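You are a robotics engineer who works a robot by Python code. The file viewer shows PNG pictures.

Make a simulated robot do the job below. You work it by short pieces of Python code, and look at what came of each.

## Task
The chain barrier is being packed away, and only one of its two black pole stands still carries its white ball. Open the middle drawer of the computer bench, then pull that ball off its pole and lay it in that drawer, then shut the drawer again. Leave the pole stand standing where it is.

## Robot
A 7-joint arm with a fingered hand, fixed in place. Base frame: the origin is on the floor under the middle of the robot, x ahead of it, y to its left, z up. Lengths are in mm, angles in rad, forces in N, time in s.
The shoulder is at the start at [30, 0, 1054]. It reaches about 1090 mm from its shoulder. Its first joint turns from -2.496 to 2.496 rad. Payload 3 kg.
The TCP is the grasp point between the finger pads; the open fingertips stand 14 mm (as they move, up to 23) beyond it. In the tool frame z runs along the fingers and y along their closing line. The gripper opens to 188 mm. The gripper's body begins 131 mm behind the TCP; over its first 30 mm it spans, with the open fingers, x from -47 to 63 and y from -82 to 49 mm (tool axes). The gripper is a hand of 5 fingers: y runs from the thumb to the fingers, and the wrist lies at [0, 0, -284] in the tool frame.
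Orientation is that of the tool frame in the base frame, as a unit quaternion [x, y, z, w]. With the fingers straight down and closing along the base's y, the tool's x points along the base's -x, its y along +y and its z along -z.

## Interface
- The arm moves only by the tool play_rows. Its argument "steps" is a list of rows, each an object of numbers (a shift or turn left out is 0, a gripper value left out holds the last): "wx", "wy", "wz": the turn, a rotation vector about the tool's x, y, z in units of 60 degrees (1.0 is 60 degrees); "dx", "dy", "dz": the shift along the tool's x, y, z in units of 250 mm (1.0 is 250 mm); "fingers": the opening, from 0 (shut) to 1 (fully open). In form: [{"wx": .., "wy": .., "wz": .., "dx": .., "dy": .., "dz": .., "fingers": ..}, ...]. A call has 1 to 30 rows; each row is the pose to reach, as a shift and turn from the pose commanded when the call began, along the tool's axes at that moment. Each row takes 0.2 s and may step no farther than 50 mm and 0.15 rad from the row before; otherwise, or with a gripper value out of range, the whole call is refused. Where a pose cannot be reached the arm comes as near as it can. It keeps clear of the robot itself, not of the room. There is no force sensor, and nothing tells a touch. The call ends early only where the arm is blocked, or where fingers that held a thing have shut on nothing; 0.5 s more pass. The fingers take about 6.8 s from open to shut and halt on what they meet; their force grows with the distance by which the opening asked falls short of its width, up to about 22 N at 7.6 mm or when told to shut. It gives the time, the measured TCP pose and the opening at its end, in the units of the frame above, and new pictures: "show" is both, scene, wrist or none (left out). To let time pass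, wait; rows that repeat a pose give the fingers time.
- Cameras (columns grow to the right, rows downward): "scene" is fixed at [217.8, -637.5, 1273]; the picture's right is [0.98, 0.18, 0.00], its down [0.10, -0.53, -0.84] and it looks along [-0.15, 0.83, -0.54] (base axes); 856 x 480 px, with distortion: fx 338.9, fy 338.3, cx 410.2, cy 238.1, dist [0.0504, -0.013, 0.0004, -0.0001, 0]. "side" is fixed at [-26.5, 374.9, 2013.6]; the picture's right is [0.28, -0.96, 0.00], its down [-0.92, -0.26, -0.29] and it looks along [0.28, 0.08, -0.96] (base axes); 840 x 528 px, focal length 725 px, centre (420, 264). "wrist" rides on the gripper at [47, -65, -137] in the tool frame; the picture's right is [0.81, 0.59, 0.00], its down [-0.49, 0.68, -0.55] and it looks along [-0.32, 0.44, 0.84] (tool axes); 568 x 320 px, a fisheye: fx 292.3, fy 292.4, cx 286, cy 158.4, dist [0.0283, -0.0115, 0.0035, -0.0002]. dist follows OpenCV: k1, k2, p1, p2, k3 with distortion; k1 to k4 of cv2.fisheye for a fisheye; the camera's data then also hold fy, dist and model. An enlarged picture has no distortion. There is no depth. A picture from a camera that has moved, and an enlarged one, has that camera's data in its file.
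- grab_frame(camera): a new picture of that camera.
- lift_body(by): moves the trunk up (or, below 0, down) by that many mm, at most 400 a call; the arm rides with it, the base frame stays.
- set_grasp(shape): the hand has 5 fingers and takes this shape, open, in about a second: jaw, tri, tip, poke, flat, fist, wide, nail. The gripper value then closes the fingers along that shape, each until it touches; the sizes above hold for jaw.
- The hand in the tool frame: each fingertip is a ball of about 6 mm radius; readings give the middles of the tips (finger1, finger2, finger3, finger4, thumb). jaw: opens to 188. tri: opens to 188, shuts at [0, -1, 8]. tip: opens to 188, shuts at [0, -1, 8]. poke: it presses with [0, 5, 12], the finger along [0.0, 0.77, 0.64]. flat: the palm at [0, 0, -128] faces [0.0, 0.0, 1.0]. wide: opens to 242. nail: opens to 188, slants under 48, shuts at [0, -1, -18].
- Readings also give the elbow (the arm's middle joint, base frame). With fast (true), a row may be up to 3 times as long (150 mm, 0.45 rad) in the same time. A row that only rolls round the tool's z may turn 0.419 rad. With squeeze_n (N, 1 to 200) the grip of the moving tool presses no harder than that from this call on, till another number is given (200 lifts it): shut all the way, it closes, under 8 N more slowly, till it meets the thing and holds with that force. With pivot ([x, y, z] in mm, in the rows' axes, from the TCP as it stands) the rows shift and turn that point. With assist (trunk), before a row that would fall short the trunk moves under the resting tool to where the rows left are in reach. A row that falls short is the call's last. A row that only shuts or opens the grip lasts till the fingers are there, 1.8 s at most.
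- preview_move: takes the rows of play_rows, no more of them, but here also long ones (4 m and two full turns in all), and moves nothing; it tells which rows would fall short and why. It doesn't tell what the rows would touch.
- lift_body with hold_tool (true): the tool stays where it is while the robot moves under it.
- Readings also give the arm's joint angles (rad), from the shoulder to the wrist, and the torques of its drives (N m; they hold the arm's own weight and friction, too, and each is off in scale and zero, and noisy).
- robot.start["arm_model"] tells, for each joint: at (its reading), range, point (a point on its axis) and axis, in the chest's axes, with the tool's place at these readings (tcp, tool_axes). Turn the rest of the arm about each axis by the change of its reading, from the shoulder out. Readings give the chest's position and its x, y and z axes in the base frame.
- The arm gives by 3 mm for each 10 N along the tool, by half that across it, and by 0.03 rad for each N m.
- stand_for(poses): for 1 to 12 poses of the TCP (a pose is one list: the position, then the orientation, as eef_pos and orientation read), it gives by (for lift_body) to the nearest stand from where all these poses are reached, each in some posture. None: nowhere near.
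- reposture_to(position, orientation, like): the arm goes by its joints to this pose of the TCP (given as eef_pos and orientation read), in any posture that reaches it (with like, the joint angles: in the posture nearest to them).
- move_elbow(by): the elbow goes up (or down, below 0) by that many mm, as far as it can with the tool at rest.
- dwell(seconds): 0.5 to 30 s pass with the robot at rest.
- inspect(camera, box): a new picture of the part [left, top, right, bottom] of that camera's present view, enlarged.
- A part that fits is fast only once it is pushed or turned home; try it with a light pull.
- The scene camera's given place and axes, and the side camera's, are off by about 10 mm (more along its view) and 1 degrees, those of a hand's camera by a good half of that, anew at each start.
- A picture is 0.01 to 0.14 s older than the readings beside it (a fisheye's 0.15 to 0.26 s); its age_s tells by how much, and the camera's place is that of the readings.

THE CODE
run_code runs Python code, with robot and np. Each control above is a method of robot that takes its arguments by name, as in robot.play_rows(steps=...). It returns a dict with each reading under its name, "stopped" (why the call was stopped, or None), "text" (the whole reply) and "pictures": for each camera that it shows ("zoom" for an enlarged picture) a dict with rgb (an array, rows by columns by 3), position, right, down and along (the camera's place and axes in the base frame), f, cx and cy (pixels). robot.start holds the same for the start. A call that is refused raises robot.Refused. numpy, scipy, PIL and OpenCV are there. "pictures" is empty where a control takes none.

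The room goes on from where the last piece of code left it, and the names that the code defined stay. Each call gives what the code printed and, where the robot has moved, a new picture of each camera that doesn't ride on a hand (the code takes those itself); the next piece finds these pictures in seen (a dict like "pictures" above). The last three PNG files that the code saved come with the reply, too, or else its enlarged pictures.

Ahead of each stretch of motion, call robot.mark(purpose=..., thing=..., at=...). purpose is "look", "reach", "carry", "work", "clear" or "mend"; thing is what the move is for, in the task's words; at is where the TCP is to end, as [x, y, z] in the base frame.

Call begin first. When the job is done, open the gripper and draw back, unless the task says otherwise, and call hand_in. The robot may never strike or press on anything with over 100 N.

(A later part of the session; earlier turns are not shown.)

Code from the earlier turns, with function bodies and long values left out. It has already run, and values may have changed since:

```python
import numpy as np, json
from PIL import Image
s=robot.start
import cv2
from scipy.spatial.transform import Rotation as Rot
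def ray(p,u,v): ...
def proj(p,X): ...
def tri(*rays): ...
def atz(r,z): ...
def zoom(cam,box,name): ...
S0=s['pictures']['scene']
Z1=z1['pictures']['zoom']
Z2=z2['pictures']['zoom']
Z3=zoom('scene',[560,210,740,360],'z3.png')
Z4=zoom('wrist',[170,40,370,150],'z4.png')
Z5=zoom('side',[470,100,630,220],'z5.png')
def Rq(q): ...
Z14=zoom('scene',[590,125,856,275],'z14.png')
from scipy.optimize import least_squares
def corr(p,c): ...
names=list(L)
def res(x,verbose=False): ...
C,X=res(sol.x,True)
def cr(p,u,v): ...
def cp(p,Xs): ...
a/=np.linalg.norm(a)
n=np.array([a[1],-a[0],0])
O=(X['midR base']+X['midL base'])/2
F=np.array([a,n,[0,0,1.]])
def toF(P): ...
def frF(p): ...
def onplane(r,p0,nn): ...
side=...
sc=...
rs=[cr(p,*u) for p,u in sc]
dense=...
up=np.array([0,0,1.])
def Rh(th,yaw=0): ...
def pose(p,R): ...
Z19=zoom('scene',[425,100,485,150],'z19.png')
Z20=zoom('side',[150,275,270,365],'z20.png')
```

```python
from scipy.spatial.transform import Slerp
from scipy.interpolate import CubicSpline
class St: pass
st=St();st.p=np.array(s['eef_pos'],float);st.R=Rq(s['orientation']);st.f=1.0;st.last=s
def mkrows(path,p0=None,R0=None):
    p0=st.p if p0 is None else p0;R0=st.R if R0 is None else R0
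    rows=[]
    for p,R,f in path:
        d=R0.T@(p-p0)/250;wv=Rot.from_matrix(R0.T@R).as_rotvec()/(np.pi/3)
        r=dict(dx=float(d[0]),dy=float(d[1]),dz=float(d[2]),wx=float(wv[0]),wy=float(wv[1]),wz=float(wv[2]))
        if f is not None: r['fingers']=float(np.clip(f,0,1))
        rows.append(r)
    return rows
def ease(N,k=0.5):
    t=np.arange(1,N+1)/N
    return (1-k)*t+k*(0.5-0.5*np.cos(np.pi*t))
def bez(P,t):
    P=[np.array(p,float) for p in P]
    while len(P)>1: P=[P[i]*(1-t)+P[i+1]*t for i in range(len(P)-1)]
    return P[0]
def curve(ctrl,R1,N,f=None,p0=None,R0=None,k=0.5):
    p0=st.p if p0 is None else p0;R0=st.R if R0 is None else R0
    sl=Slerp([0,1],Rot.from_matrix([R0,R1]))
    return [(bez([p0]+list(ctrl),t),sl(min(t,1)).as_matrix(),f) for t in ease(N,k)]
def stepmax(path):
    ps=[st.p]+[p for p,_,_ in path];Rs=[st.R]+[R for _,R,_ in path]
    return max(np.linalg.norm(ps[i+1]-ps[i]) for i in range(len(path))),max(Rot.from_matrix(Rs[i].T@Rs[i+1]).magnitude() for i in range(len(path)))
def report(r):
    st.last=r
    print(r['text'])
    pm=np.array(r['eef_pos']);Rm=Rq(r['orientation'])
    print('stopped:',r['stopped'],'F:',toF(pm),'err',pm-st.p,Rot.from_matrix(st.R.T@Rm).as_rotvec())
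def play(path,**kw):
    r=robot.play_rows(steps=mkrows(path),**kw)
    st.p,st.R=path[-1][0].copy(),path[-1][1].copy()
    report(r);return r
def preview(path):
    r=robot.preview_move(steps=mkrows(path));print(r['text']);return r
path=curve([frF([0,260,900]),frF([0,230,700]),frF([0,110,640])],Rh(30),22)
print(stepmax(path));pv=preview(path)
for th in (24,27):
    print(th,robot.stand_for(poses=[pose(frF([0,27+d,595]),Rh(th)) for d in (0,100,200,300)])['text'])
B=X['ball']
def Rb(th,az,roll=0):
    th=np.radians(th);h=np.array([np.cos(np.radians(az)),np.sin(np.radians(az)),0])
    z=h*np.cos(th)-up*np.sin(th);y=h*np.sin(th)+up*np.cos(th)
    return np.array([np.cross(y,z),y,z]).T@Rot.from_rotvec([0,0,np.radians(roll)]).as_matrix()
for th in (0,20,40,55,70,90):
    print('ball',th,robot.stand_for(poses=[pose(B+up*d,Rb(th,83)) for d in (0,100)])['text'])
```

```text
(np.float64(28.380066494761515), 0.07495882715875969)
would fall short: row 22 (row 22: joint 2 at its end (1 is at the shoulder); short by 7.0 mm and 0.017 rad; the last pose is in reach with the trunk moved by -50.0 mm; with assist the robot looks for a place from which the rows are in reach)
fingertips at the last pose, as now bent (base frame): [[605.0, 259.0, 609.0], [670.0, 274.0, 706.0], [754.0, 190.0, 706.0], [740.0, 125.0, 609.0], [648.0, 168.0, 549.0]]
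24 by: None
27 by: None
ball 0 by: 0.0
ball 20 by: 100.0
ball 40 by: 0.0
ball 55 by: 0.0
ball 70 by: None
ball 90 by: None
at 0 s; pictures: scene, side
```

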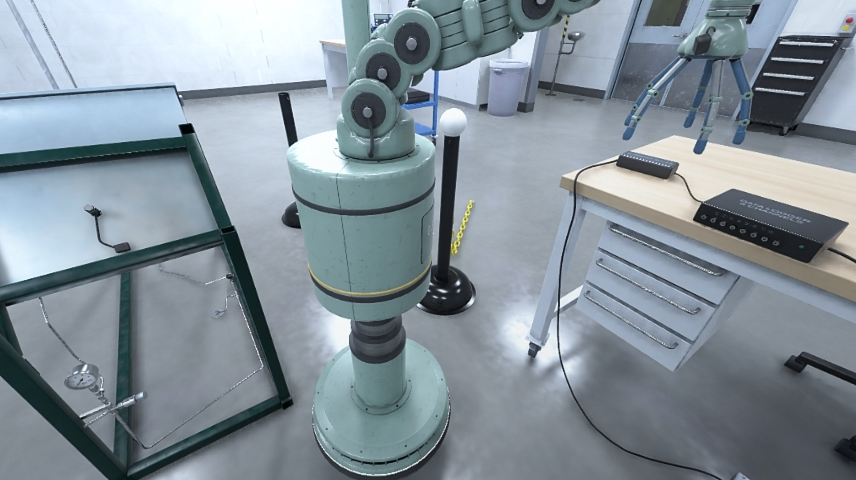

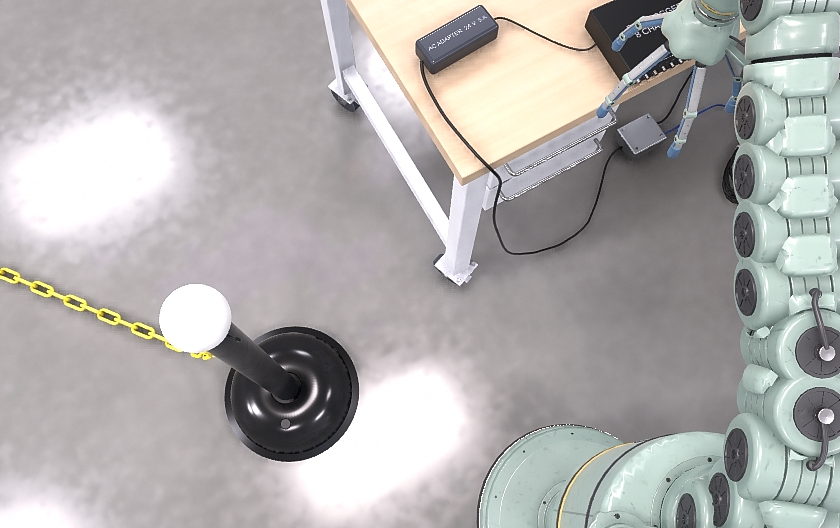

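```python
H=frF([0,27,595])
robot.mark(purpose='reach',thing='handle of the middle drawer',at=[float(v) for v in H])
r=robot.set_grasp(shape='tri');report(r)
r=robot.lift_body(by=-145);st.p=st.p+up*(-145);report(r)
for th in (26,30,34,38):
  for aa in (0,40):
    path=curve([frF([aa,250,820]),frF([aa,200,690]),frF([aa,27,595])],Rh(th),16)
    path+=[(frF([aa,27+d,595]),Rh(th),None) for d in np.linspace(25,325,13)]
    print(th,aa);pv=preview(path)
```

```text
time_s: 0.9
eef_pos: [616.5, 173.2, 1064.9]
orientation: [0.001, 1.0, 0.001, 0.0]
width: 187.8
shape: tri
fingertips: [[136.4, -43.8, -17.2], [59.4, 80.1, 8.8], [-58.7, 81.0, 8.0], [-136.8, -44.5, -16.2], [0.5, -99.8, 7.3]]
joint angles: [-0.126, 0.428, -0.101, -0.052, 0.065, 0.686, -1.22]
joint torques: [0.05, -16.3, -0.24, -3.63, -0.42, 0.06, 0.01]
elbow: [428.6, 104.7, 1354.6]
trunk travel left (down, up): [-162.0, 328.0]
chest position: [0.0, -0.3, 1138.3]
chest axes: [[1.0, 0.0, 0.0], [0.0, 1.0, 0.0], [0.0, 0.0, 1.0]]
stopped: None F: [ -25.97   170.608 1064.9  ] err [ 0.2 -0.3  0. ] [0. 0. 0.]
time_s: 3.2
eef_pos: [617.0, 174.7, 920.6]
orientation: [0.001, 1.0, 0.001, 0.0]
width: 187.8
shape: tri
fingertips: [[137.2, -45.1, -16.8], [59.4, 80.1, 8.8], [-58.7, 81.0, 8.0], [-137.5, -44.5, -17.2], [0.5, -99.8, 7.3]]
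joint angles: [-0.122, 0.428, -0.103, -0.052, 0.066, 0.686, -1.22]
joint torques: [0.87, -16.22, 0.38, -3.67, -0.42, 0.16, -0.04]
elbow: [428.8, 106.8, 1207.7]
trunk travel left (down, up): [-17.0, 473.0]
chest position: [-0.8, 0.3, 993.6]
chest axes: [[1.0, 0.0, 0.0], [0.0, 1.0, 0.0], [0.0, 0.0, 1.0]]
stopped: None F: [-26.681 169.196 920.6  ] err [0.7 1.2 0.7] [0. 0. 0.]
26 0
would fall short: row 27, 28, 29 (row 27: joint 3, 7 at its end (1 is at the shoulder); short by 24.0 mm and 0.0 rad; another posture of the arm reaches the last pose; with assist the robot looks for a place from which the rows are in reach)
fingertips at the last pose, as now bent (base frame): [[386.0, 99.0, 562.0], [496.0, 99.0, 664.0], [579.0, 16.0, 665.0], [579.0, -94.0, 562.0], [481.0, 1.0, 502.0]]
26 40
every row is in reach
fingertips at the last pose, as now bent (base frame): [[414.0, 71.0, 562.0], [524.0, 71.0, 664.0], [607.0, -12.0, 665.0], [608.0, -123.0, 563.0], [510.0, -27.0, 502.0]]
30 0
would fall short: row 26, 27, 28, 29 (row 26: joint 3, 7 at its end (1 is at the shoulder); short by 12.0 mm and 0.0 rad; another posture of the arm reaches the last pose; with assist the robot looks for a place from which the rows are in reach)
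fingertips at the last pose, as now bent (base frame): [[384.0, 98.0, 565.0], [499.0, 103.0, 661.0], [583.0, 19.0, 661.0], [578.0, -96.0, 565.0], [477.0, -3.0, 505.0]]
30 40
every row is in reach
fingertips at the last pose, as now bent (base frame): [[412.0, 70.0, 565.0], [527.0, 74.0, 661.0], [611.0, -9.0, 662.0], [606.0, -124.0, 565.0], [505.0, -32.0, 505.0]]
34 0
would fall short: row 26, 27, 28, 29 (row 26: joint 3, 7 at its end (1 is at the shoulder); short by 12.0 mm and 0.0 rad; another posture of the arm reaches the last pose; with assist the robot looks for a place from which the rows are in reach)
fingertips at the last pose, as now bent (base frame): [[383.0, 96.0, 567.0], [502.0, 106.0, 658.0], [586.0, 22.0, 658.0], [576.0, -97.0, 568.0], [473.0, -8.0, 508.0]]
34 40
every row is in reach
fingertips at the last pose, as now bent (base frame): [[411.0, 68.0, 567.0], [531.0, 78.0, 658.0], [614.0, -6.0, 658.0], [605.0, -126.0, 568.0], [501.0, -36.0, 508.0]]
38 0
would fall short: row 27, 28, 29 (row 27: joint 3, 7 at its end (1 is at the shoulder); short by 17.0 mm and 0.017 rad; another posture of the arm reaches the last pose; with assist the robot looks for a place from which the rows are in reach)
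fingertips at the last pose, as now bent (base frame): [[381.0, 95.0, 570.0], [505.0, 109.0, 654.0], [589.0, 25.0, 654.0], [575.0, -99.0, 570.0], [468.0, -12.0, 512.0]]
38 40
every row is in reach
fingertips at the last pose, as now bent (base frame): [[410.0, 67.0, 570.0], [534.0, 81.0, 654.0], [617.0, -3.0, 654.0], [603.0, -127.0, 571.0], [496.0, -40.0, 512.0]]
at 3 s; pictures: scene, side
```

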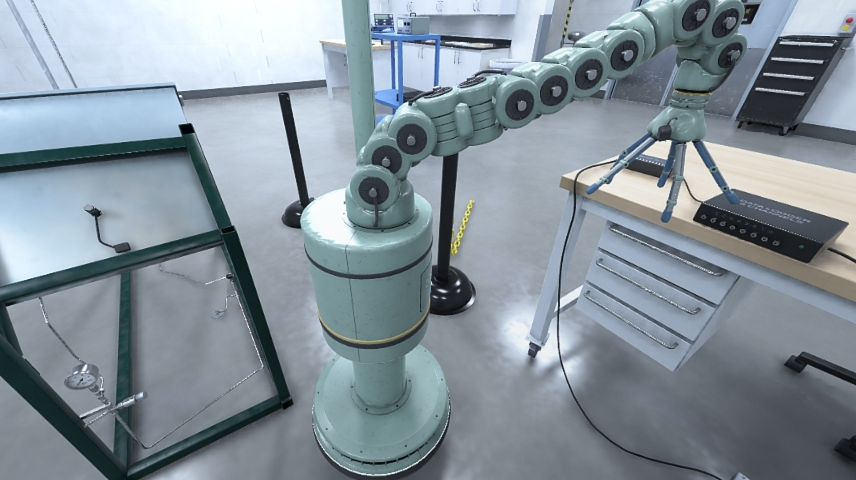

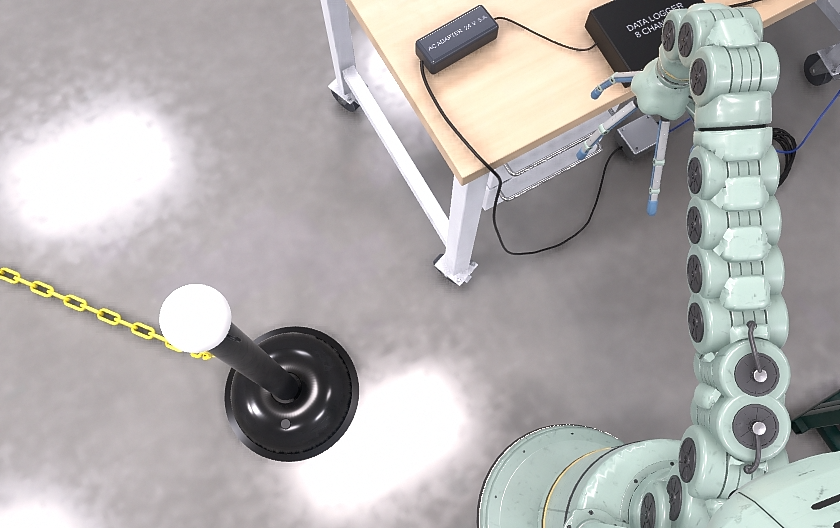

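```python
am=s['arm_model'];q0=np.array(am['at']);rng=np.array(am['range']);PT=np.array(am['point']);AX=np.array(am['axis'])
def fk(q,chest=None,pts=False):
    chest=np.array(st.last['chest position']) if chest is None else np.array(chest)
    R=np.eye(3);t=np.zeros(3);out=[]
    for i in range(7):
        out.append(R@PT[i]+t+chest)
        Ri=Rot.from_rotvec(AX[i]*(q[i]-q0[i])).as_matrix();ti=PT[i]-Ri@PT[i]
        t=R@ti+t;R=R@Ri
    p=R@np.array(am['tcp'])+t+chest;Rt=R@np.array(am['tool_axes']).T
    return (p,Rt,np.array(out)) if pts else (p,Rt)
sc_=np.linalg.norm(AX,axis=1)
def ik(p,R,qi,chest=None,wt=0.01):
    qi=np.clip(np.array(qi,float),rng[:,0]+1e-4,rng[:,1]-1e-4)
    def f(q):
        pp,RR=fk(q,chest)
        return np.r_[(pp-p)/100,Rot.from_matrix(R.T@RR).as_rotvec()*3,(q-qi)*sc_*wt]
    so=least_squares(f,qi,bounds=(rng[:,0],rng[:,1]))
    return so.x,np.linalg.norm(so.fun[:3])*100,np.linalg.norm(so.fun[3:6])/3
def sim(path,q=None,chest=None,every=1):
    q=np.array(st.last['joint angles']) if q is None else q
    for i,(p,R,_) in enumerate(path):
        q,e1,e2=ik(p,R,q,chest)
        if every and (i%every==0 or i==len(path)-1): print(i,toF(p).round(),q,round(e1,1),round(e2,3))
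    return q
th,aa=28,0
path=curve([frF([aa,250,820]),frF([aa,200,690]),frF([aa,27,595])],Rh(th),16)
path+=[(frF([aa,27+d,595]),Rh(th),None) for d in np.linspace(25,325,13)]
sim(path)
print()
for qi in ([0,.6,0,.1,0,-.2,0],[0,.6,0,.1,1.5,-.2,-1.5],[0,.6,0,.1,-1.5,-.2,1.5]):
    sim(path[15:],np.array(qi),every=4);print()
```

```text
0 [-24. 179. 909.] [-0.031  0.407 -0.143  0.001  0.136  0.626 -1.198] 0.0 0.0
1 [-20. 187. 895.] [ 0.051  0.392 -0.176  0.045  0.206  0.568 -1.197] 0.0 0.0
2 [-17. 196. 878.] [ 0.128  0.383 -0.204  0.084  0.28   0.509 -1.216] 0.0 0.0
3 [-14. 203. 857.] [ 0.204  0.382 -0.229  0.118  0.362  0.451 -1.253] 0.0 0.0
4 [-10. 207. 835.] [ 0.278  0.389 -0.251  0.146  0.454  0.394 -1.31 ] 0.0 0.0
5 [ -8. 207. 810.] [ 0.356  0.405 -0.276  0.166  0.557  0.341 -1.384] 0.0 0.0
6 [ -5. 203. 783.] [ 0.441  0.433 -0.306  0.174  0.665  0.295 -1.465] 0.0 0.0
7 [ -3. 193. 756.] [ 0.522  0.471 -0.335  0.169  0.752  0.257 -1.533] 0.0 0.0
8 [ -2. 179. 728.] [ 0.579  0.519 -0.35   0.152  0.801  0.227 -1.585] 0.0 0.0
9 [ -1. 161. 702.] [ 0.601  0.571 -0.343  0.126  0.826  0.207 -1.632] 0.0 0.0
10 [ -1. 139. 677.] [ 0.587  0.623 -0.317  0.093  0.849  0.2   -1.675] 0.0 0.0
11 [ -0. 115. 655.] [ 0.366  0.646 -0.145  0.207  1.808  0.206 -2.767] 0.1 0.0
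12 [ -0.  91. 636.] [-0.03   0.646  0.09   0.241  1.985  0.289 -2.899] 7.8 0.016
13 [ -0.  67. 619.] [-0.083  0.646  0.084  0.264  2.173  0.302 -3.002] 28.2 0.056
14 [ -0.  45. 605.] [-0.135  0.646  0.087  0.268  2.267  0.306 -3.002] 46.6 0.09
15 [  0.  27. 595.] [-0.169  0.646  0.084  0.27   2.345  0.309 -3.002] 61.7 0.117
16 [ -0.  52. 595.] [-0.153  0.646  0.104  0.278  2.281  0.321 -3.002] 54.5 0.112
17 [  0.  77. 595.] [-0.139  0.646  0.127  0.286  2.212  0.333 -3.002] 49.0 0.111
18 [  0. 102. 595.] [-0.126  0.646  0.153  0.292  2.138  0.344 -3.002] 45.1 0.112
19 [ -0. 127. 595.] [-0.114  0.646  0.181  0.298  2.061  0.354 -3.002] 42.9 0.116
20 [ -0. 152. 595.] [-0.102  0.646  0.21   0.303  1.981  0.363 -3.002] 42.0 0.122
21 [  0. 177. 595.] [-0.088  0.646  0.24   0.306  1.899  0.371 -3.002] 42.1 0.129
22 [ -0. 202. 595.] [-0.07   0.646  0.268  0.308  1.817  0.378 -3.002] 43.1 0.138
23 [ -0. 227. 595.] [-0.046  0.646  0.293  0.31   1.734  0.384 -3.002] 44.5 0.147
24 [  0. 252. 595.] [-0.017  0.646  0.316  0.31   1.652  0.388 -3.002] 46.2 0.155
25 [  0. 277. 595.] [ 0.018  0.646  0.334  0.31   1.572  0.393 -3.002] 47.9 0.163
26 [  0. 302. 595.] [ 0.062  0.646  0.349  0.308  1.493  0.396 -3.002] 49.6 0.17
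27 [  0. 327. 595.] [ 0.113  0.646  0.359  0.306  1.417  0.4   -3.002] 51.2 0.176
28 [ -0. 352. 595.] [ 0.172  0.646  0.363  0.303  1.345  0.402 -3.002] 52.5 0.181

0 [  0.  27. 595.] [-0.155  0.646 -0.12   0.11  -0.914 -0.094  0.601] 64.9 0.112
4 [ -0. 127. 595.] [-0.013  0.646 -0.122  0.17  -0.815 -0.171  0.361] 39.6 0.093
8 [ -0. 227. 595.] [ 0.171  0.646 -0.14   0.238 -0.79  -0.241  0.136] 35.0 0.095
12 [  0. 327. 595.] [ 0.412  0.646 -0.175  0.296 -0.85  -0.283 -0.052] 41.1 0.116
13 [ -0. 352. 595.] [ 0.48   0.646 -0.185  0.308 -0.878 -0.288 -0.092] 43.3 0.122

0 [  0.  27. 595.] [-0.169  0.646  0.084  0.27   2.345  0.309 -3.002] 61.7 0.117
4 [ -0. 127. 595.] [-0.114  0.646  0.181  0.298  2.061  0.354 -3.002] 42.9 0.116
8 [ -0. 227. 595.] [-0.046  0.646  0.293  0.31   1.734  0.384 -3.002] 44.5 0.147
12 [  0. 327. 595.] [ 0.113  0.646  0.359  0.306  1.417  0.4   -3.002] 51.2 0.176
13 [ -0. 352. 595.] [ 0.172  0.646  0.363  0.303  1.345  0.402 -3.002] 52.5 0.181

0 [  0.  27. 595.] [-0.155  0.646 -0.12   0.11  -0.914 -0.094  0.601] 64.9 0.112
4 [ -0. 127. 595.] [-0.013  0.646 -0.122  0.17  -0.815 -0.171  0.361] 39.6 0.093
8 [ -0. 227. 595.] [ 0.171  0.646 -0.14   0.238 -0.79  -0.241  0.136] 35.0 0.095
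12 [  0. 327. 595.] [ 0.412  0.646 -0.175  0.296 -0.85  -0.283 -0.052] 41.1 0.116
13 [ -0. 352. 595.] [ 0.48   0.646 -0.185  0.308 -0.878 -0.288 -0.092] 43.3 0.122
at 3 s; pictures: none, as the robot has not moved
```

```python
def Rx(t): c,s_=np.cos(t),np.sin(t);return np.array([[1,0,0],[0,c,-s_],[0,s_,c]])
def Ry(t): c,s_=np.cos(t),np.sin(t);return np.array([[c,0,s_],[0,1,0],[-s_,0,c]])
def Rz(t): c,s_=np.cos(t),np.sin(t);return np.array([[c,-s_,0],[s_,c,0],[0,0,1]])
Roff=np.eye(3)
def fk(q,chest=None,pts=False):
    chest=np.array(st.last['chest position']) if chest is None else np.array(chest,float)
    l=60.55;p=chest+[30,0,0];R=Rz(-q[0]);out=[p]
    for Ri,li in [(Ry(q[1]),l)]*3+[(Rx(q[2]),l)]*2+[(Ry(q[3]),l)]*4+[(Rz(q[4]),56.5)]+[(Ry(q[5]),l)]*2+[(Ry(q[5]),60),(Rz(q[6]),223.9)]:
        R=R@Ri;p=p+R[:,2]*li;out.append(p)
    return (p,R@Roff,np.array(out)) if pts else (p,R@Roff)
p,R,o=fk(q0,[0,0,0],True);print(o);Roff=R.T@np.array(am['tool_axes']).T;print(Roff)
Roff=Rz(np.arctan2(Roff[1,0],Roff[0,0]))
sim(path)
print()
for qi in ([0,.6,0,.1,0,-.2,0],[0,.6,0,.1,1.5,-.2,-1.5],[0,.6,0,.1,-1.5,-.2,1.5]):
    sim(path[15:],np.array(qi),every=4);print()
```

```text
[[ 30.      0.      0.   ]
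 [ 54.95    3.152  55.081]
 [100.342   8.886  94.742]
 [157.976  16.167 111.818]
 [214.543  29.501 128.806]
 [269.461  48.753 145.531]
 [323.417  67.866 165.273]
 [376.263  86.788 187.979]
 [427.854 105.468 213.586]
 [478.05  123.854 242.023]
 [524.888 141.01  268.559]
 [580.635 161.433 256.665]
 [616.669 174.637 209.831]
 [616.66  174.638 149.831]
 [616.626 174.644 -74.069]]
[[ 0. -1. -0.]
 [ 1.  0. -0.]
 [ 0. -0.  1.]]
0 [-24. 179. 909.] [ 0.122  0.393 -0.234  0.003  0.215  0.626 -1.157] 0.0 0.0
1 [-20. 187. 895.] [ 0.325  0.365 -0.34   0.039  0.365  0.573 -1.136] 0.0 0.0
2 [-17. 196. 878.] [ 0.521  0.339 -0.441  0.065  0.531  0.523 -1.14 ] 0.0 0.0
3 [-14. 203. 857.] [ 0.714  0.315 -0.54   0.08   0.708  0.477 -1.16 ] 0.0 0.0
4 [-10. 207. 835.] [ 0.882  0.291 -0.628  0.092  0.894  0.43  -1.205] 0.0 0.0
5 [ -8. 207. 810.] [ 0.816  0.252 -0.628  0.182  1.173  0.368 -1.443] 0.0 0.0
6 [ -5. 203. 783.] [ 0.767  0.254 -0.628  0.238  1.38   0.327 -1.633] 0.0 0.0
7 [ -3. 193. 756.] [ 0.742  0.276 -0.628  0.271  1.562  0.292 -1.8  ] 0.0 0.0
8 [ -2. 179. 728.] [ 0.743  0.312 -0.628  0.283  1.718  0.26  -1.948] 0.0 0.0
9 [ -1. 161. 702.] [ 0.769  0.363 -0.628  0.276  1.828  0.226 -2.072] 0.0 0.0
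10 [ -1. 139. 677.] [ 0.794  0.426 -0.614  0.258  1.886  0.189 -2.193] 0.0 0.0
11 [ -0. 115. 655.] [ 0.793  0.494 -0.579  0.236  1.919  0.156 -2.325] 0.0 0.0
12 [ -0.  91. 636.] [ 0.767  0.558 -0.534  0.209  1.939  0.134 -2.447] 0.0 0.0
13 [ -0.  67. 619.] [ 0.714  0.61  -0.484  0.181  1.95   0.124 -2.535] 0.0 0.0
14 [ -0.  45. 605.] [ 0.626  0.646 -0.425  0.156  1.979  0.127 -2.597] 0.0 0.0
15 [  0.  27. 595.] [ 0.442  0.646 -0.324  0.159  2.125  0.159 -2.694] 0.0 0.0
16 [ -0.  52. 595.] [ 0.57   0.641 -0.383  0.181  2.199  0.165 -2.802] 0.0 0.0
17 [  0.  77. 595.] [ 0.683  0.636 -0.433  0.202  2.255  0.173 -2.885] 0.0 0.0
18 [  0. 102. 595.] [ 0.785  0.631 -0.475  0.223  2.296  0.183 -2.948] 0.0 0.0
19 [ -0. 127. 595.] [ 0.879  0.625 -0.512  0.242  2.324  0.195 -2.996] 0.0 0.0
20 [ -0. 152. 595.] [ 1.058  0.646 -0.575  0.239  2.245  0.177 -3.002] 0.2 0.001
21 [  0. 177. 595.] [ 1.163  0.646 -0.607  0.251  2.208  0.181 -3.002] 0.8 0.006
22 [ -0. 202. 595.] [ 1.255  0.646 -0.628  0.262  2.164  0.188 -3.002] 1.6 0.009
23 [ -0. 227. 595.] [ 1.278  0.624 -0.628  0.282  2.169  0.215 -3.002] 3.3 0.019
24 [  0. 252. 595.] [ 1.305  0.606 -0.628  0.3    2.162  0.24  -3.002] 4.7 0.027
25 [  0. 277. 595.] [ 1.347  0.595 -0.628  0.313  2.132  0.258 -3.002] 5.9 0.033
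26 [  0. 302. 595.] [ 1.404  0.59  -0.628  0.322  2.08   0.27  -3.002] 7.1 0.038
27 [  0. 327. 595.] [ 1.471  0.589 -0.628  0.328  2.015  0.278 -3.002] 8.0 0.041
28 [ -0. 352. 595.] [ 1.542  0.589 -0.628  0.332  1.946  0.284 -3.002] 8.5 0.042

0 [  0.  27. 595.] [ 0.1    0.598 -0.12   0.216 -0.918 -0.231  0.395] 0.0 0.0
4 [ -0. 127. 595.] [ 0.257  0.546 -0.14   0.34  -0.817 -0.322  0.106] 0.0 0.0
8 [ -0. 227. 595.] [ 0.444  0.525 -0.138  0.414 -0.913 -0.379 -0.083] 0.0 0.0
12 [  0. 327. 595.] [ 0.701  0.522 -0.135  0.452 -1.115 -0.392 -0.232] 0.0 0.0
13 [ -0. 352. 595.] [ 0.775  0.522 -0.134  0.456 -1.177 -0.389 -0.257] 0.0 0.0

0 [  0.  27. 595.] [ 0.442  0.646 -0.324  0.159  2.124  0.159 -2.694] 0.0 0.0
4 [ -0. 127. 595.] [ 0.879  0.625 -0.512  0.242  2.324  0.195 -2.996] 0.0 0.0
8 [ -0. 227. 595.] [ 1.278  0.624 -0.628  0.282  2.169  0.215 -3.002] 3.3 0.019
12 [  0. 327. 595.] [ 1.471  0.589 -0.628  0.328  2.015  0.278 -3.002] 8.0 0.041
13 [ -0. 352. 595.] [ 1.542  0.589 -0.628  0.332  1.946  0.284 -3.002] 8.5 0.042

0 [  0.  27. 595.] [-0.366  0.6    0.191  0.213 -1.092 -0.282  0.556] 0.0 0.0
4 [ -0. 127. 595.] [-0.336  0.554  0.318  0.321 -1.195 -0.347  0.248] 0.0 0.0
8 [ -0. 227. 595.] [-0.172  0.533  0.41   0.385 -1.436 -0.367  0.015] 0.0 0.0
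12 [  0. 327. 595.] [ 0.083  0.528  0.465  0.418 -1.737 -0.357 -0.125] 0.0 0.0
13 [ -0. 352. 595.] [ 0.156  0.528  0.473  0.422 -1.817 -0.352 -0.14 ] 0.0 0.0
at 3 s; pictures: none, as the robot has not moved
```

```python
th=28;RH=Rh(th)
Hpre=H-RH[:,2]*70
qc=np.array(st.last['joint angles'])
qpre,e1,e2=ik(Hpre,RH,[0.1,.56,-.1,.28,-.85,-.28,.3]);print(qpre,e1,e2)
def jpath(ctrl,N,f=None,k=0.5,chest=None):
    out=[]
    for t in ease(N,k):
        p,R=fk(bez(ctrl,t),chest);out.append((p,R,f))
    return out
qm=np.array([0.15,0.40,-0.1,0.36,0.1,0.1,-0.6])
path=jpath([qc,qm,qpre],22)
print(stepmax(path))
for (p,R,_),t in zip(path,ease(22)): print(toF(p).round(),bez([qc,qm,qpre],t), (R[:,2]@F.T).round(2))
full=path+[(frF([0,27+d,595]),RH,None) for d in np.linspace(0,340,8)]
sim(full,every=2);pv=preview(full)
```

```text
[ 0.139  0.521 -0.104  0.334 -0.825 -0.303  0.202] 0.0025139956267366268 7.108301355025923e-06
(np.float64(37.086148038916726), 0.10181100114931961)
[-16. 167. 902.] [-0.108  0.427 -0.103 -0.031  0.067  0.656 -1.189] [ 0.   -0.01 -1.  ]
[ -3. 166. 882.] [-0.093  0.425 -0.103 -0.008  0.067  0.621 -1.151] [ 0.01 -0.02 -1.  ]
[ 13. 166. 858.] [-0.075  0.424 -0.103  0.019  0.064  0.581 -1.106] [ 0.02 -0.04 -1.  ]
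[ 31. 168. 831.] [-0.056  0.423 -0.102  0.048  0.059  0.536 -1.055] [ 0.03 -0.06 -1.  ]
[ 50. 172. 803.] [-0.036  0.423 -0.102  0.079  0.049  0.487 -0.998] [ 0.06 -0.07 -1.  ]
[ 71. 179. 774.] [-0.015  0.423 -0.102  0.11   0.034  0.434 -0.935] [ 0.09 -0.09 -0.99]
[ 92. 188. 745.] [ 0.006  0.424 -0.102  0.141  0.013  0.379 -0.867] [ 0.13 -0.11 -0.99]
[113. 199. 717.] [ 0.026  0.426 -0.102  0.171 -0.015  0.321 -0.794] [ 0.18 -0.13 -0.98]
[132. 209. 692.] [ 0.045  0.428 -0.102  0.2   -0.049  0.263 -0.717] [ 0.23 -0.16 -0.96]
[149. 217. 669.] [ 0.063  0.432 -0.102  0.227 -0.091  0.204 -0.637] [ 0.27 -0.19 -0.94]
[161. 221. 651.] [ 0.079  0.437 -0.102  0.251 -0.14   0.146 -0.555] [ 0.32 -0.23 -0.92]
[169. 220. 635.] [ 0.094  0.443 -0.102  0.272 -0.195  0.089 -0.471] [ 0.35 -0.29 -0.89]
[171. 214. 623.] [ 0.106  0.45  -0.102  0.289 -0.256  0.034 -0.387] [ 0.37 -0.35 -0.86]
[167. 203. 614.] [ 0.116  0.458 -0.102  0.304 -0.321 -0.019 -0.305] [ 0.38 -0.42 -0.82]
[157. 188. 608.] [ 0.124  0.466 -0.102  0.316 -0.39  -0.069 -0.224] [ 0.36 -0.5  -0.78]
[141. 171. 606.] [ 0.13   0.474 -0.102  0.324 -0.461 -0.115 -0.146] [ 0.33 -0.58 -0.74]
[120. 152. 606.] [ 0.134  0.483 -0.102  0.33  -0.531 -0.157 -0.073] [ 0.29 -0.66 -0.7 ]
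[ 96. 135. 608.] [ 0.137  0.492 -0.103  0.334 -0.6   -0.195 -0.005] [ 0.23 -0.72 -0.65]
[ 71. 119. 612.] [ 0.139  0.5   -0.103  0.335 -0.665 -0.228  0.058] [ 0.17 -0.78 -0.6 ]
[ 45. 106. 617.] [ 0.14   0.508 -0.103  0.336 -0.725 -0.258  0.113] [ 0.11 -0.83 -0.55]
[ 21.  96. 622.] [ 0.14   0.515 -0.103  0.335 -0.779 -0.283  0.161] [ 0.05 -0.86 -0.51]
[  0.  89. 628.] [ 0.139  0.521 -0.104  0.334 -0.825 -0.303  0.202] [-0.   -0.88 -0.47]
0 [-16. 167. 902.] [-0.08   0.432 -0.121 -0.041  0.074  0.664 -1.177] 0.0 0.0
2 [ 13. 166. 858.] [ 0.043  0.441 -0.179 -0.013  0.09   0.604 -1.061] 0.0 0.0
4 [ 50. 172. 803.] [ 0.2    0.452 -0.257  0.022  0.086  0.527 -0.915] 0.0 0.0
6 [ 92. 188. 745.] [ 0.369  0.464 -0.345  0.06   0.047  0.438 -0.743] 0.0 0.0
8 [132. 209. 692.] [ 0.529  0.477 -0.429  0.098 -0.038  0.343 -0.552] 0.0 0.0
10 [161. 221. 651.] [ 0.661  0.493 -0.498  0.133 -0.171  0.246 -0.344] 0.0 0.0
12 [171. 214. 623.] [ 0.757  0.513 -0.545  0.164 -0.366  0.151 -0.108] 0.0 0.0
14 [157. 188. 608.] [ 0.875  0.554 -0.594  0.169 -0.712  0.083  0.2  ] 0.0 0.0
16 [120. 152. 606.] [ 0.994  0.618 -0.628  0.158 -1.13   0.038  0.492] 0.0 0.0
18 [ 71. 119. 612.] [ 1.009  0.646 -0.618  0.166 -0.729 -0.031  0.052] 0.1 0.0
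20 [ 21.  96. 622.] [ 0.934  0.634 -0.58   0.191 -0.887 -0.111  0.269] 0.0 0.0
22 [  0.  27. 595.] [ 0.442  0.646 -0.324  0.159 -1.016 -0.159  0.447] 0.0 0.0
24 [ -0. 124. 595.] [ 0.864  0.624 -0.506  0.241 -0.817 -0.195  0.149] 0.0 0.0
26 [  0. 221. 595.] [ 1.175  0.595 -0.616  0.306 -0.794 -0.248  0.057] 0.0 0.0
28 [ -0. 318. 595.] [ 1.304  0.545 -0.628  0.375 -0.83  -0.334 -0.004] 0.0 0.0
29 [  0. 367. 595.] [ 1.404  0.536 -0.621  0.393 -0.929 -0.354 -0.033] 0.0 0.0
every row is in reach
fingertips at the last pose, as now bent (base frame): [[374.0, 88.0, 563.0], [487.0, 90.0, 663.0], [570.0, 7.0, 663.0], [568.0, -106.0, 564.0], [469.0, -12.0, 503.0]]
at 3 s; pictures: scene, side
```

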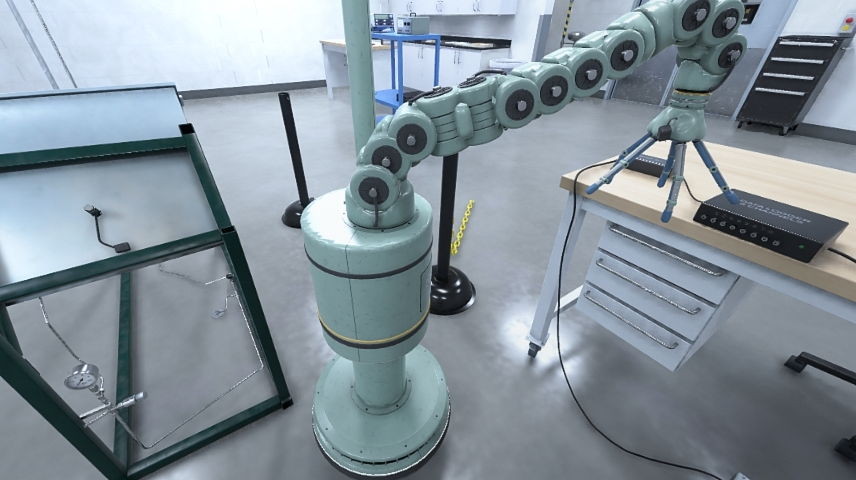

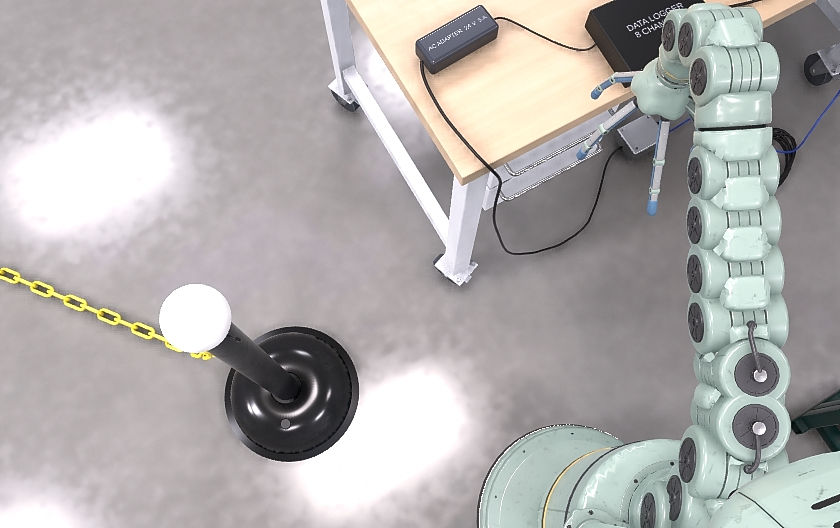

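```python
from scipy.optimize import minimize
tipsT=np.array(st.last['fingertips'])
def boxd(Pf,lo,hi):
    d=np.maximum(np.array(lo)-Pf,Pf-np.array(hi))
    return np.linalg.norm(np.maximum(d,0),axis=-1)+np.minimum(d.max(axis=-1),0)
def envd(Pw):
    Pf=toF(Pw)
    return np.minimum.reduce([boxd(Pf,[-300,-650,770],[1200,74,850]),boxd(Pf,[45,-90,850],[290,78,900]),boxd(Pf,[-162,-500,355],[162,36,800]),boxd(Pf,[-245,78,250],[-180,92,850])])
def clear(q,t):
    p,R,o=fk(q,None,True)
    tp=tipsT.copy();k=max(0.25,1-t*0.7);tp[[1,2,4],:2]*=k
    return min((envd(p+tp@R.T)-8).min(),(envd(o[:-1])-70).min(),envd(p-R[:,2]*150)-65)
def cost(x):
    c1=np.insert(x[:6],2,qc[2]);c2=np.insert(x[6:],2,qc[2])
    ts=np.linspace(0,1,17);Q=[bez([qc,c1,c2,qpre],t) for t in ts];PR=[fk(q) for q in Q]
    Ps=np.array([p for p,_ in PR])
    J=(np.diff(Ps,axis=0)**2).sum()
    J+=sum((150*np.arccos(np.clip((np.trace(PR[i][1].T@PR[i+1][1])-1)/2,-1,1)))**2 for i in range(16))
    J+=((np.diff(np.array(Q),axis=0)*sc_*45)**2).sum()
    J+=sum(max(0,(55 if t<0.9 else 30)-clear(q,t))**2 for q,t in zip(Q,ts))*5
    return J
x0=np.r_[np.delete(qc*.6+qm*.4,2),np.delete(qm*.5+qpre*.5,2)]
so=minimize(cost,x0,method='BFGS',options=dict(maxiter=60))
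ctrl=[qc,np.insert(so.x[:6],2,qc[2]),np.insert(so.x[6:],2,qc[2]),qpre]
N=26
path=jpath(ctrl,N,f=36/188);path[-1]=(Hpre,RH,36/188)
print(stepmax(path))
for (p,R,_),t in zip(path,ease(N)): print(toF(p).round(),bez(ctrl,t), (R[:,2]@F.T).round(2),round(clear(bez(ctrl,t),t)))
full=path+[(frF([0,27+d,595]),RH,None) for d in np.linspace(0,340,4)]
pv=preview(full)
```

```text
(np.float64(20.185154546920792), 0.08758279138967803)
[-29. 169. 923.] [-0.141  0.408 -0.103 -0.021  0.046  0.661 -1.179] [ 0.03  0.   -1.  ] 45
[-30. 169. 925.] [-0.162  0.385 -0.103  0.014  0.025  0.631 -1.132] [ 0.06  0.   -1.  ] 53
[-30. 171. 925.] [-0.184  0.362 -0.103  0.053  0.002  0.597 -1.079] [ 0.1  -0.   -0.99] 59
[-29. 174. 923.] [-0.205  0.338 -0.103  0.095 -0.021  0.558 -1.023] [ 0.14 -0.01 -0.99] 59
[-27. 178. 919.] [-0.225  0.314 -0.103  0.139 -0.045  0.515 -0.963] [ 0.19 -0.02 -0.98] 57
[-24. 184. 912.] [-0.242  0.292 -0.103  0.184 -0.068  0.468 -0.901] [ 0.23 -0.04 -0.97] 55
[-21. 190. 902.] [-0.256  0.272 -0.103  0.229 -0.091  0.417 -0.837] [ 0.26 -0.06 -0.96] 52
[-17. 196. 889.] [-0.266  0.254 -0.103  0.273 -0.114  0.363 -0.772] [ 0.3  -0.09 -0.95] 51
[-12. 202. 874.] [-0.272  0.241 -0.103  0.314 -0.136  0.307 -0.706] [ 0.32 -0.12 -0.94] 51
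[ -9. 206. 857.] [-0.272  0.231 -0.103  0.353 -0.158  0.249 -0.641] [ 0.34 -0.16 -0.93] 54
[ -5. 209. 838.] [-0.267  0.227 -0.103  0.388 -0.18   0.191 -0.577] [ 0.35 -0.21 -0.91] 58
[ -3. 210. 819.] [-0.256  0.227 -0.103  0.418 -0.204  0.133 -0.513] [ 0.35 -0.26 -0.9 ] 64
[ -1. 208. 799.] [-0.24   0.232 -0.103  0.442 -0.231  0.076 -0.45 ] [ 0.35 -0.32 -0.88] 67
[  0. 204. 780.] [-0.219  0.242 -0.103  0.461 -0.26   0.022 -0.389] [ 0.34 -0.37 -0.86] 67
[  1. 197. 762.] [-0.194  0.256 -0.103  0.473 -0.292 -0.03  -0.329] [ 0.32 -0.43 -0.84] 65
[  1. 187. 744.] [-0.166  0.274 -0.103  0.48  -0.329 -0.077 -0.27 ] [ 0.29 -0.49 -0.82] 60
[  1. 176. 728.] [-0.134  0.295 -0.103  0.48  -0.37  -0.12  -0.212] [ 0.26 -0.55 -0.79] 56
[  0. 163. 712.] [-0.101  0.319 -0.103  0.475 -0.415 -0.159 -0.156] [ 0.23 -0.61 -0.76] 54
[ -0. 150. 697.] [-0.067  0.346 -0.103  0.465 -0.464 -0.192 -0.101] [ 0.2  -0.66 -0.72] 57
[ -1. 137. 684.] [-0.032  0.373 -0.103  0.451 -0.516 -0.22  -0.049] [ 0.16 -0.71 -0.69] 62
[ -1. 125. 672.] [ 0.002  0.401 -0.103  0.434 -0.57  -0.244  0.002] [ 0.13 -0.75 -0.65] 53
[ -2. 114. 661.] [ 0.034  0.428 -0.103  0.415 -0.625 -0.263  0.049] [ 0.1  -0.79 -0.61] 44
[ -2. 105. 651.] [ 0.065  0.454 -0.103  0.394 -0.679 -0.278  0.093] [ 0.07 -0.82 -0.57] 37
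[ -1.  98. 642.] [ 0.093  0.479 -0.103  0.373 -0.732 -0.289  0.134] [ 0.04 -0.85 -0.53] 32
[ -1.  93. 635.] [ 0.118  0.501 -0.103  0.353 -0.781 -0.297  0.17 ] [ 0.02 -0.87 -0.5 ] 28
[  0.  89. 628.] [ 0.139  0.521 -0.104  0.334 -0.825 -0.303  0.202] [ 0.   -0.88 -0.47] 26
every row is in reach
fingertips at the last pose, as now bent (base frame): [[374.0, 88.0, 563.0], [487.0, 90.0, 663.0], [570.0, 7.0, 663.0], [568.0, -106.0, 564.0], [469.0, -12.0, 503.0]]
at 3 s; pictures: scene, side
```

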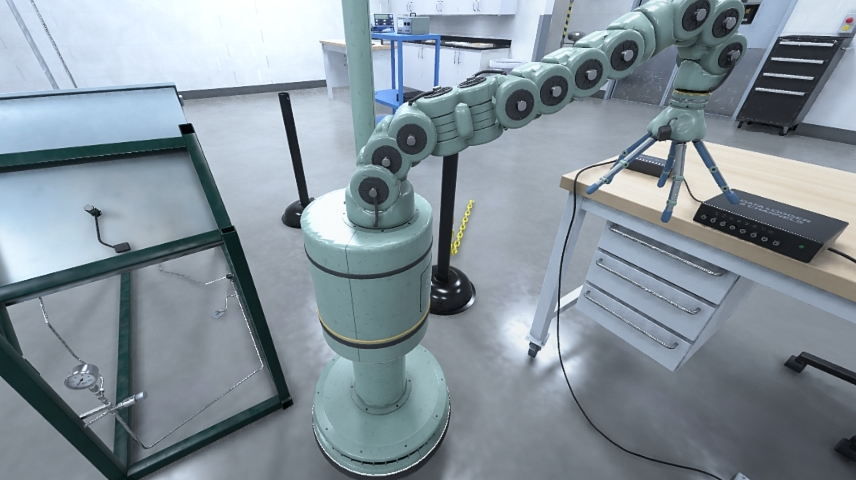

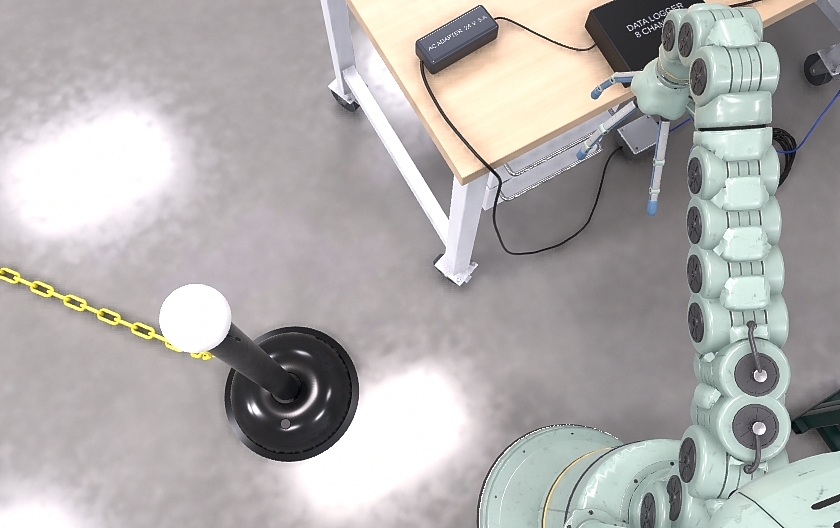

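```python
robot.mark(purpose='reach',thing='handle of the middle drawer',at=[float(v) for v in H])
r=play(path,show='wrist')
W1=r['pictures']['wrist'];W1['cam']='wrist'
def overlay(p,Xs,name,k=2,lines=()):
    im=cv2.resize(np.ascontiguousarray(p['rgb']),None,fx=k,fy=k,interpolation=cv2.INTER_CUBIC)
    if len(Xs):
        for u in cp(p,Xs):
            if np.all(np.abs(u)<5000): cv2.circle(im,(int(round((u[0]+.5)*k-.5)),int(round((u[1]+.5)*k-.5))),2,(255,0,0),-1)
    Image.fromarray(im).save(name)
bar=[frF([t,30,595]) for t in np.linspace(-130,130,14)]+[frF([t,0,595]) for t in(-134.4,134.4)]
overlay(W1,bar,'w1.png')
Z21=zoom('scene',[540,190,740,340],'z21.png');Z21['cam']='scene'
Z22=zoom('side',[470,90,710,250],'z22.png');Z22['cam']='side'
```

```text
time_s: 8.8
eef_pos: [693.1, 212.6, 627.3]
orientation: [0.327, 0.793, 0.475, 0.196]
width: 35.5
shape: tri
fingertips: [[136.8, -44.7, -16.5], [13.5, 18.8, 7.2], [-14.5, 19.1, 8.0], [-135.2, -43.9, -15.8], [-0.1, -24.9, 7.0]]
joint angles: [-0.227, 0.524, 0.195, 0.326, -1.093, -0.314, 0.265]
joint torques: [0.29, -16.11, -0.67, -2.21, -0.14, -0.38, -0.05]
elbow: [425.4, 2.8, 968.6]
joints allow a turn about the tool's z of: [2.793, -3.84]
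trunk travel left (down, up): [-17.0, 473.0]
chest position: [0.1, -0.4, 995.3]
chest axes: [[1.0, 0.0, -0.0001], [0.0, 1.0, 0.0001], [0.0001, -0.0001, 1.0]]
stopped: None F: [  0.097  88.508 627.3  ] err [ 0.28   0.142 -0.563] [ 0.003  0.005 -0.003]
at 9 s; pictures: scene, side, w1.png, z21.png, z22.png
```

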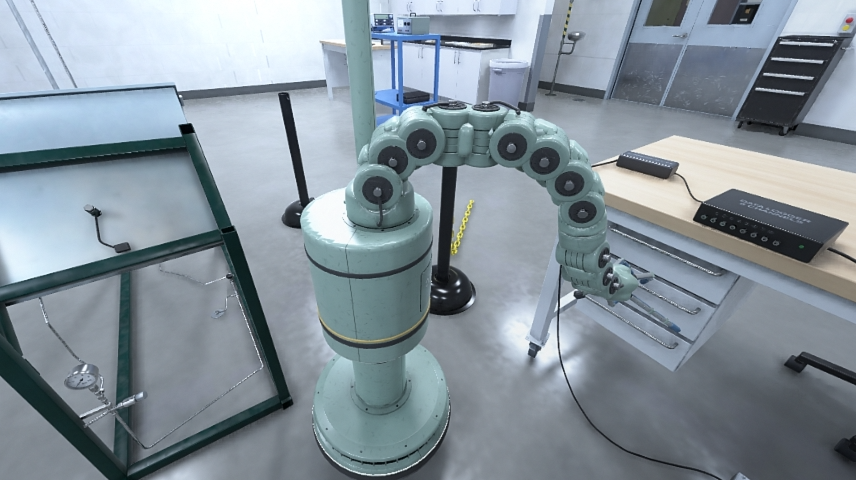

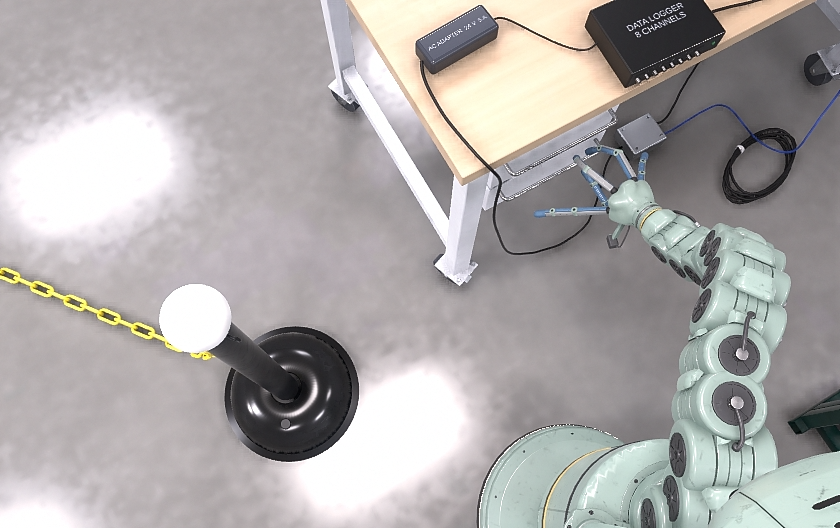

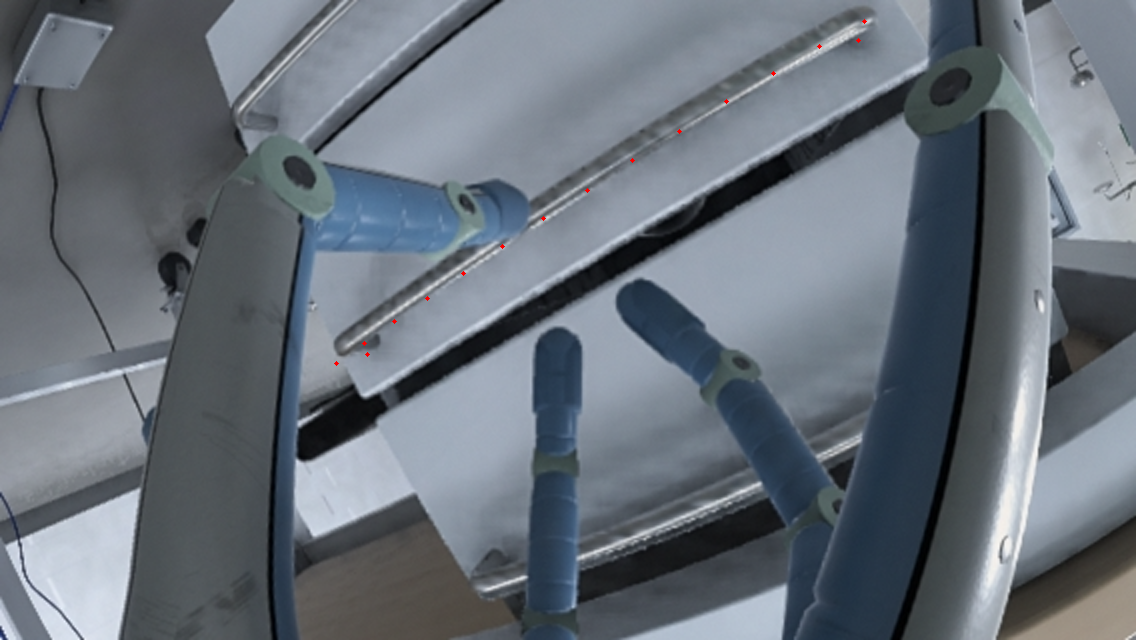

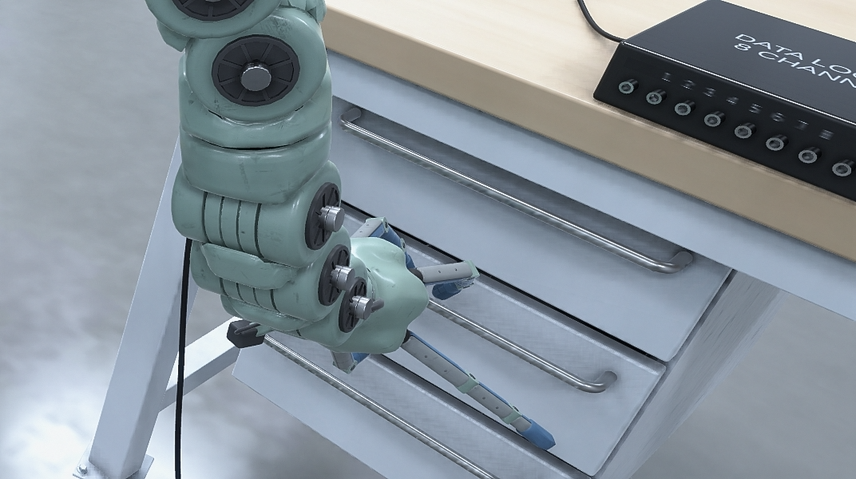

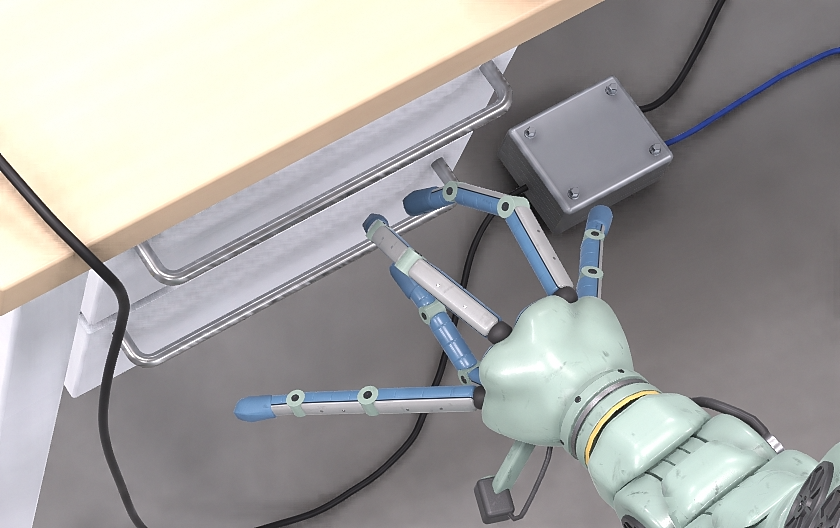

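```python
Z23=zoom('wrist',[150,130,230,210],'z23.png');Z23['cam']='wrist'
Z24=zoom('wrist',[400,0,470,60],'z24.png');Z24['cam']='wrist'
Z25=zoom('wrist',[220,60,380,220],'z25.png');Z25['cam']='wrist'
r1=st.last;R1=Rq(r1['orientation']);p1=np.array(r1['eef_pos'])
tips1=p1+np.array(r1['fingertips'])@R1.T
for nm,u,v in [('tip3',(412,205),(558,348)),('dip3',(451,191),(556,462)),('pip3',(507,207),(550,625)),('tip2',(372,220),(637,302)),('dip2',(377,227),(730,375)),('pip2',(408,262),(818,515))]:
    Xx,e=tri(cr(Z22,*u),cr(W1,v[0]/2-.25,v[1]/2-.25));t=R1.T@(Xx-p1);print(nm,t,np.hypot(*t[:2]),e)
print(cp(Z25,tips1));print(cp(Z22,tips1))
print(cp(Z23,[X['midR base'],X['midR corner']]),cp(Z24,[X['midL base'],X['midL corner']]))
```

```text
tip3 [-14.969  17.846   8.109] 23.292732297214172 [0.4981240986790791, 0.4981240986790024]
dip3 [-28.575  37.164 -16.531] 46.879856979059255 [0.01667769888412214, 0.016677698884174808]
pip3 [-37.012  48.684 -62.634] 61.15582061789256 [0.41724295546758455, 0.4172429554676608]
tip2 [12.743 19.614 11.361] 23.38947836595152 [0.4344944693521414, 0.4344944693519305]
dip2 [ 27.094  39.205 -15.346] 47.656457883823236 [1.5436808869172463, 1.5436808869172711]
pip2 [ 35.753  47.605 -62.025] 59.5356865286912 [0.7421842270325992, 0.7421842270326408]
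[[1215.367 -765.245]
 [ 341.188  335.382]
 [ 211.695  408.979]
 [-564.313  571.836]
 [ 120.828  185.656]]
[[241.308 406.732]
 [374.379 225.115]
 [410.665 204.17 ]
 [593.12  212.566]
 [397.389 267.105]]
[[252.743 321.969]
 [151.624 356.133]] [[217.743 247.773]
 [249.979 188.645]]
at 9 s; pictures: z23.png, z24.png, z25.png
```

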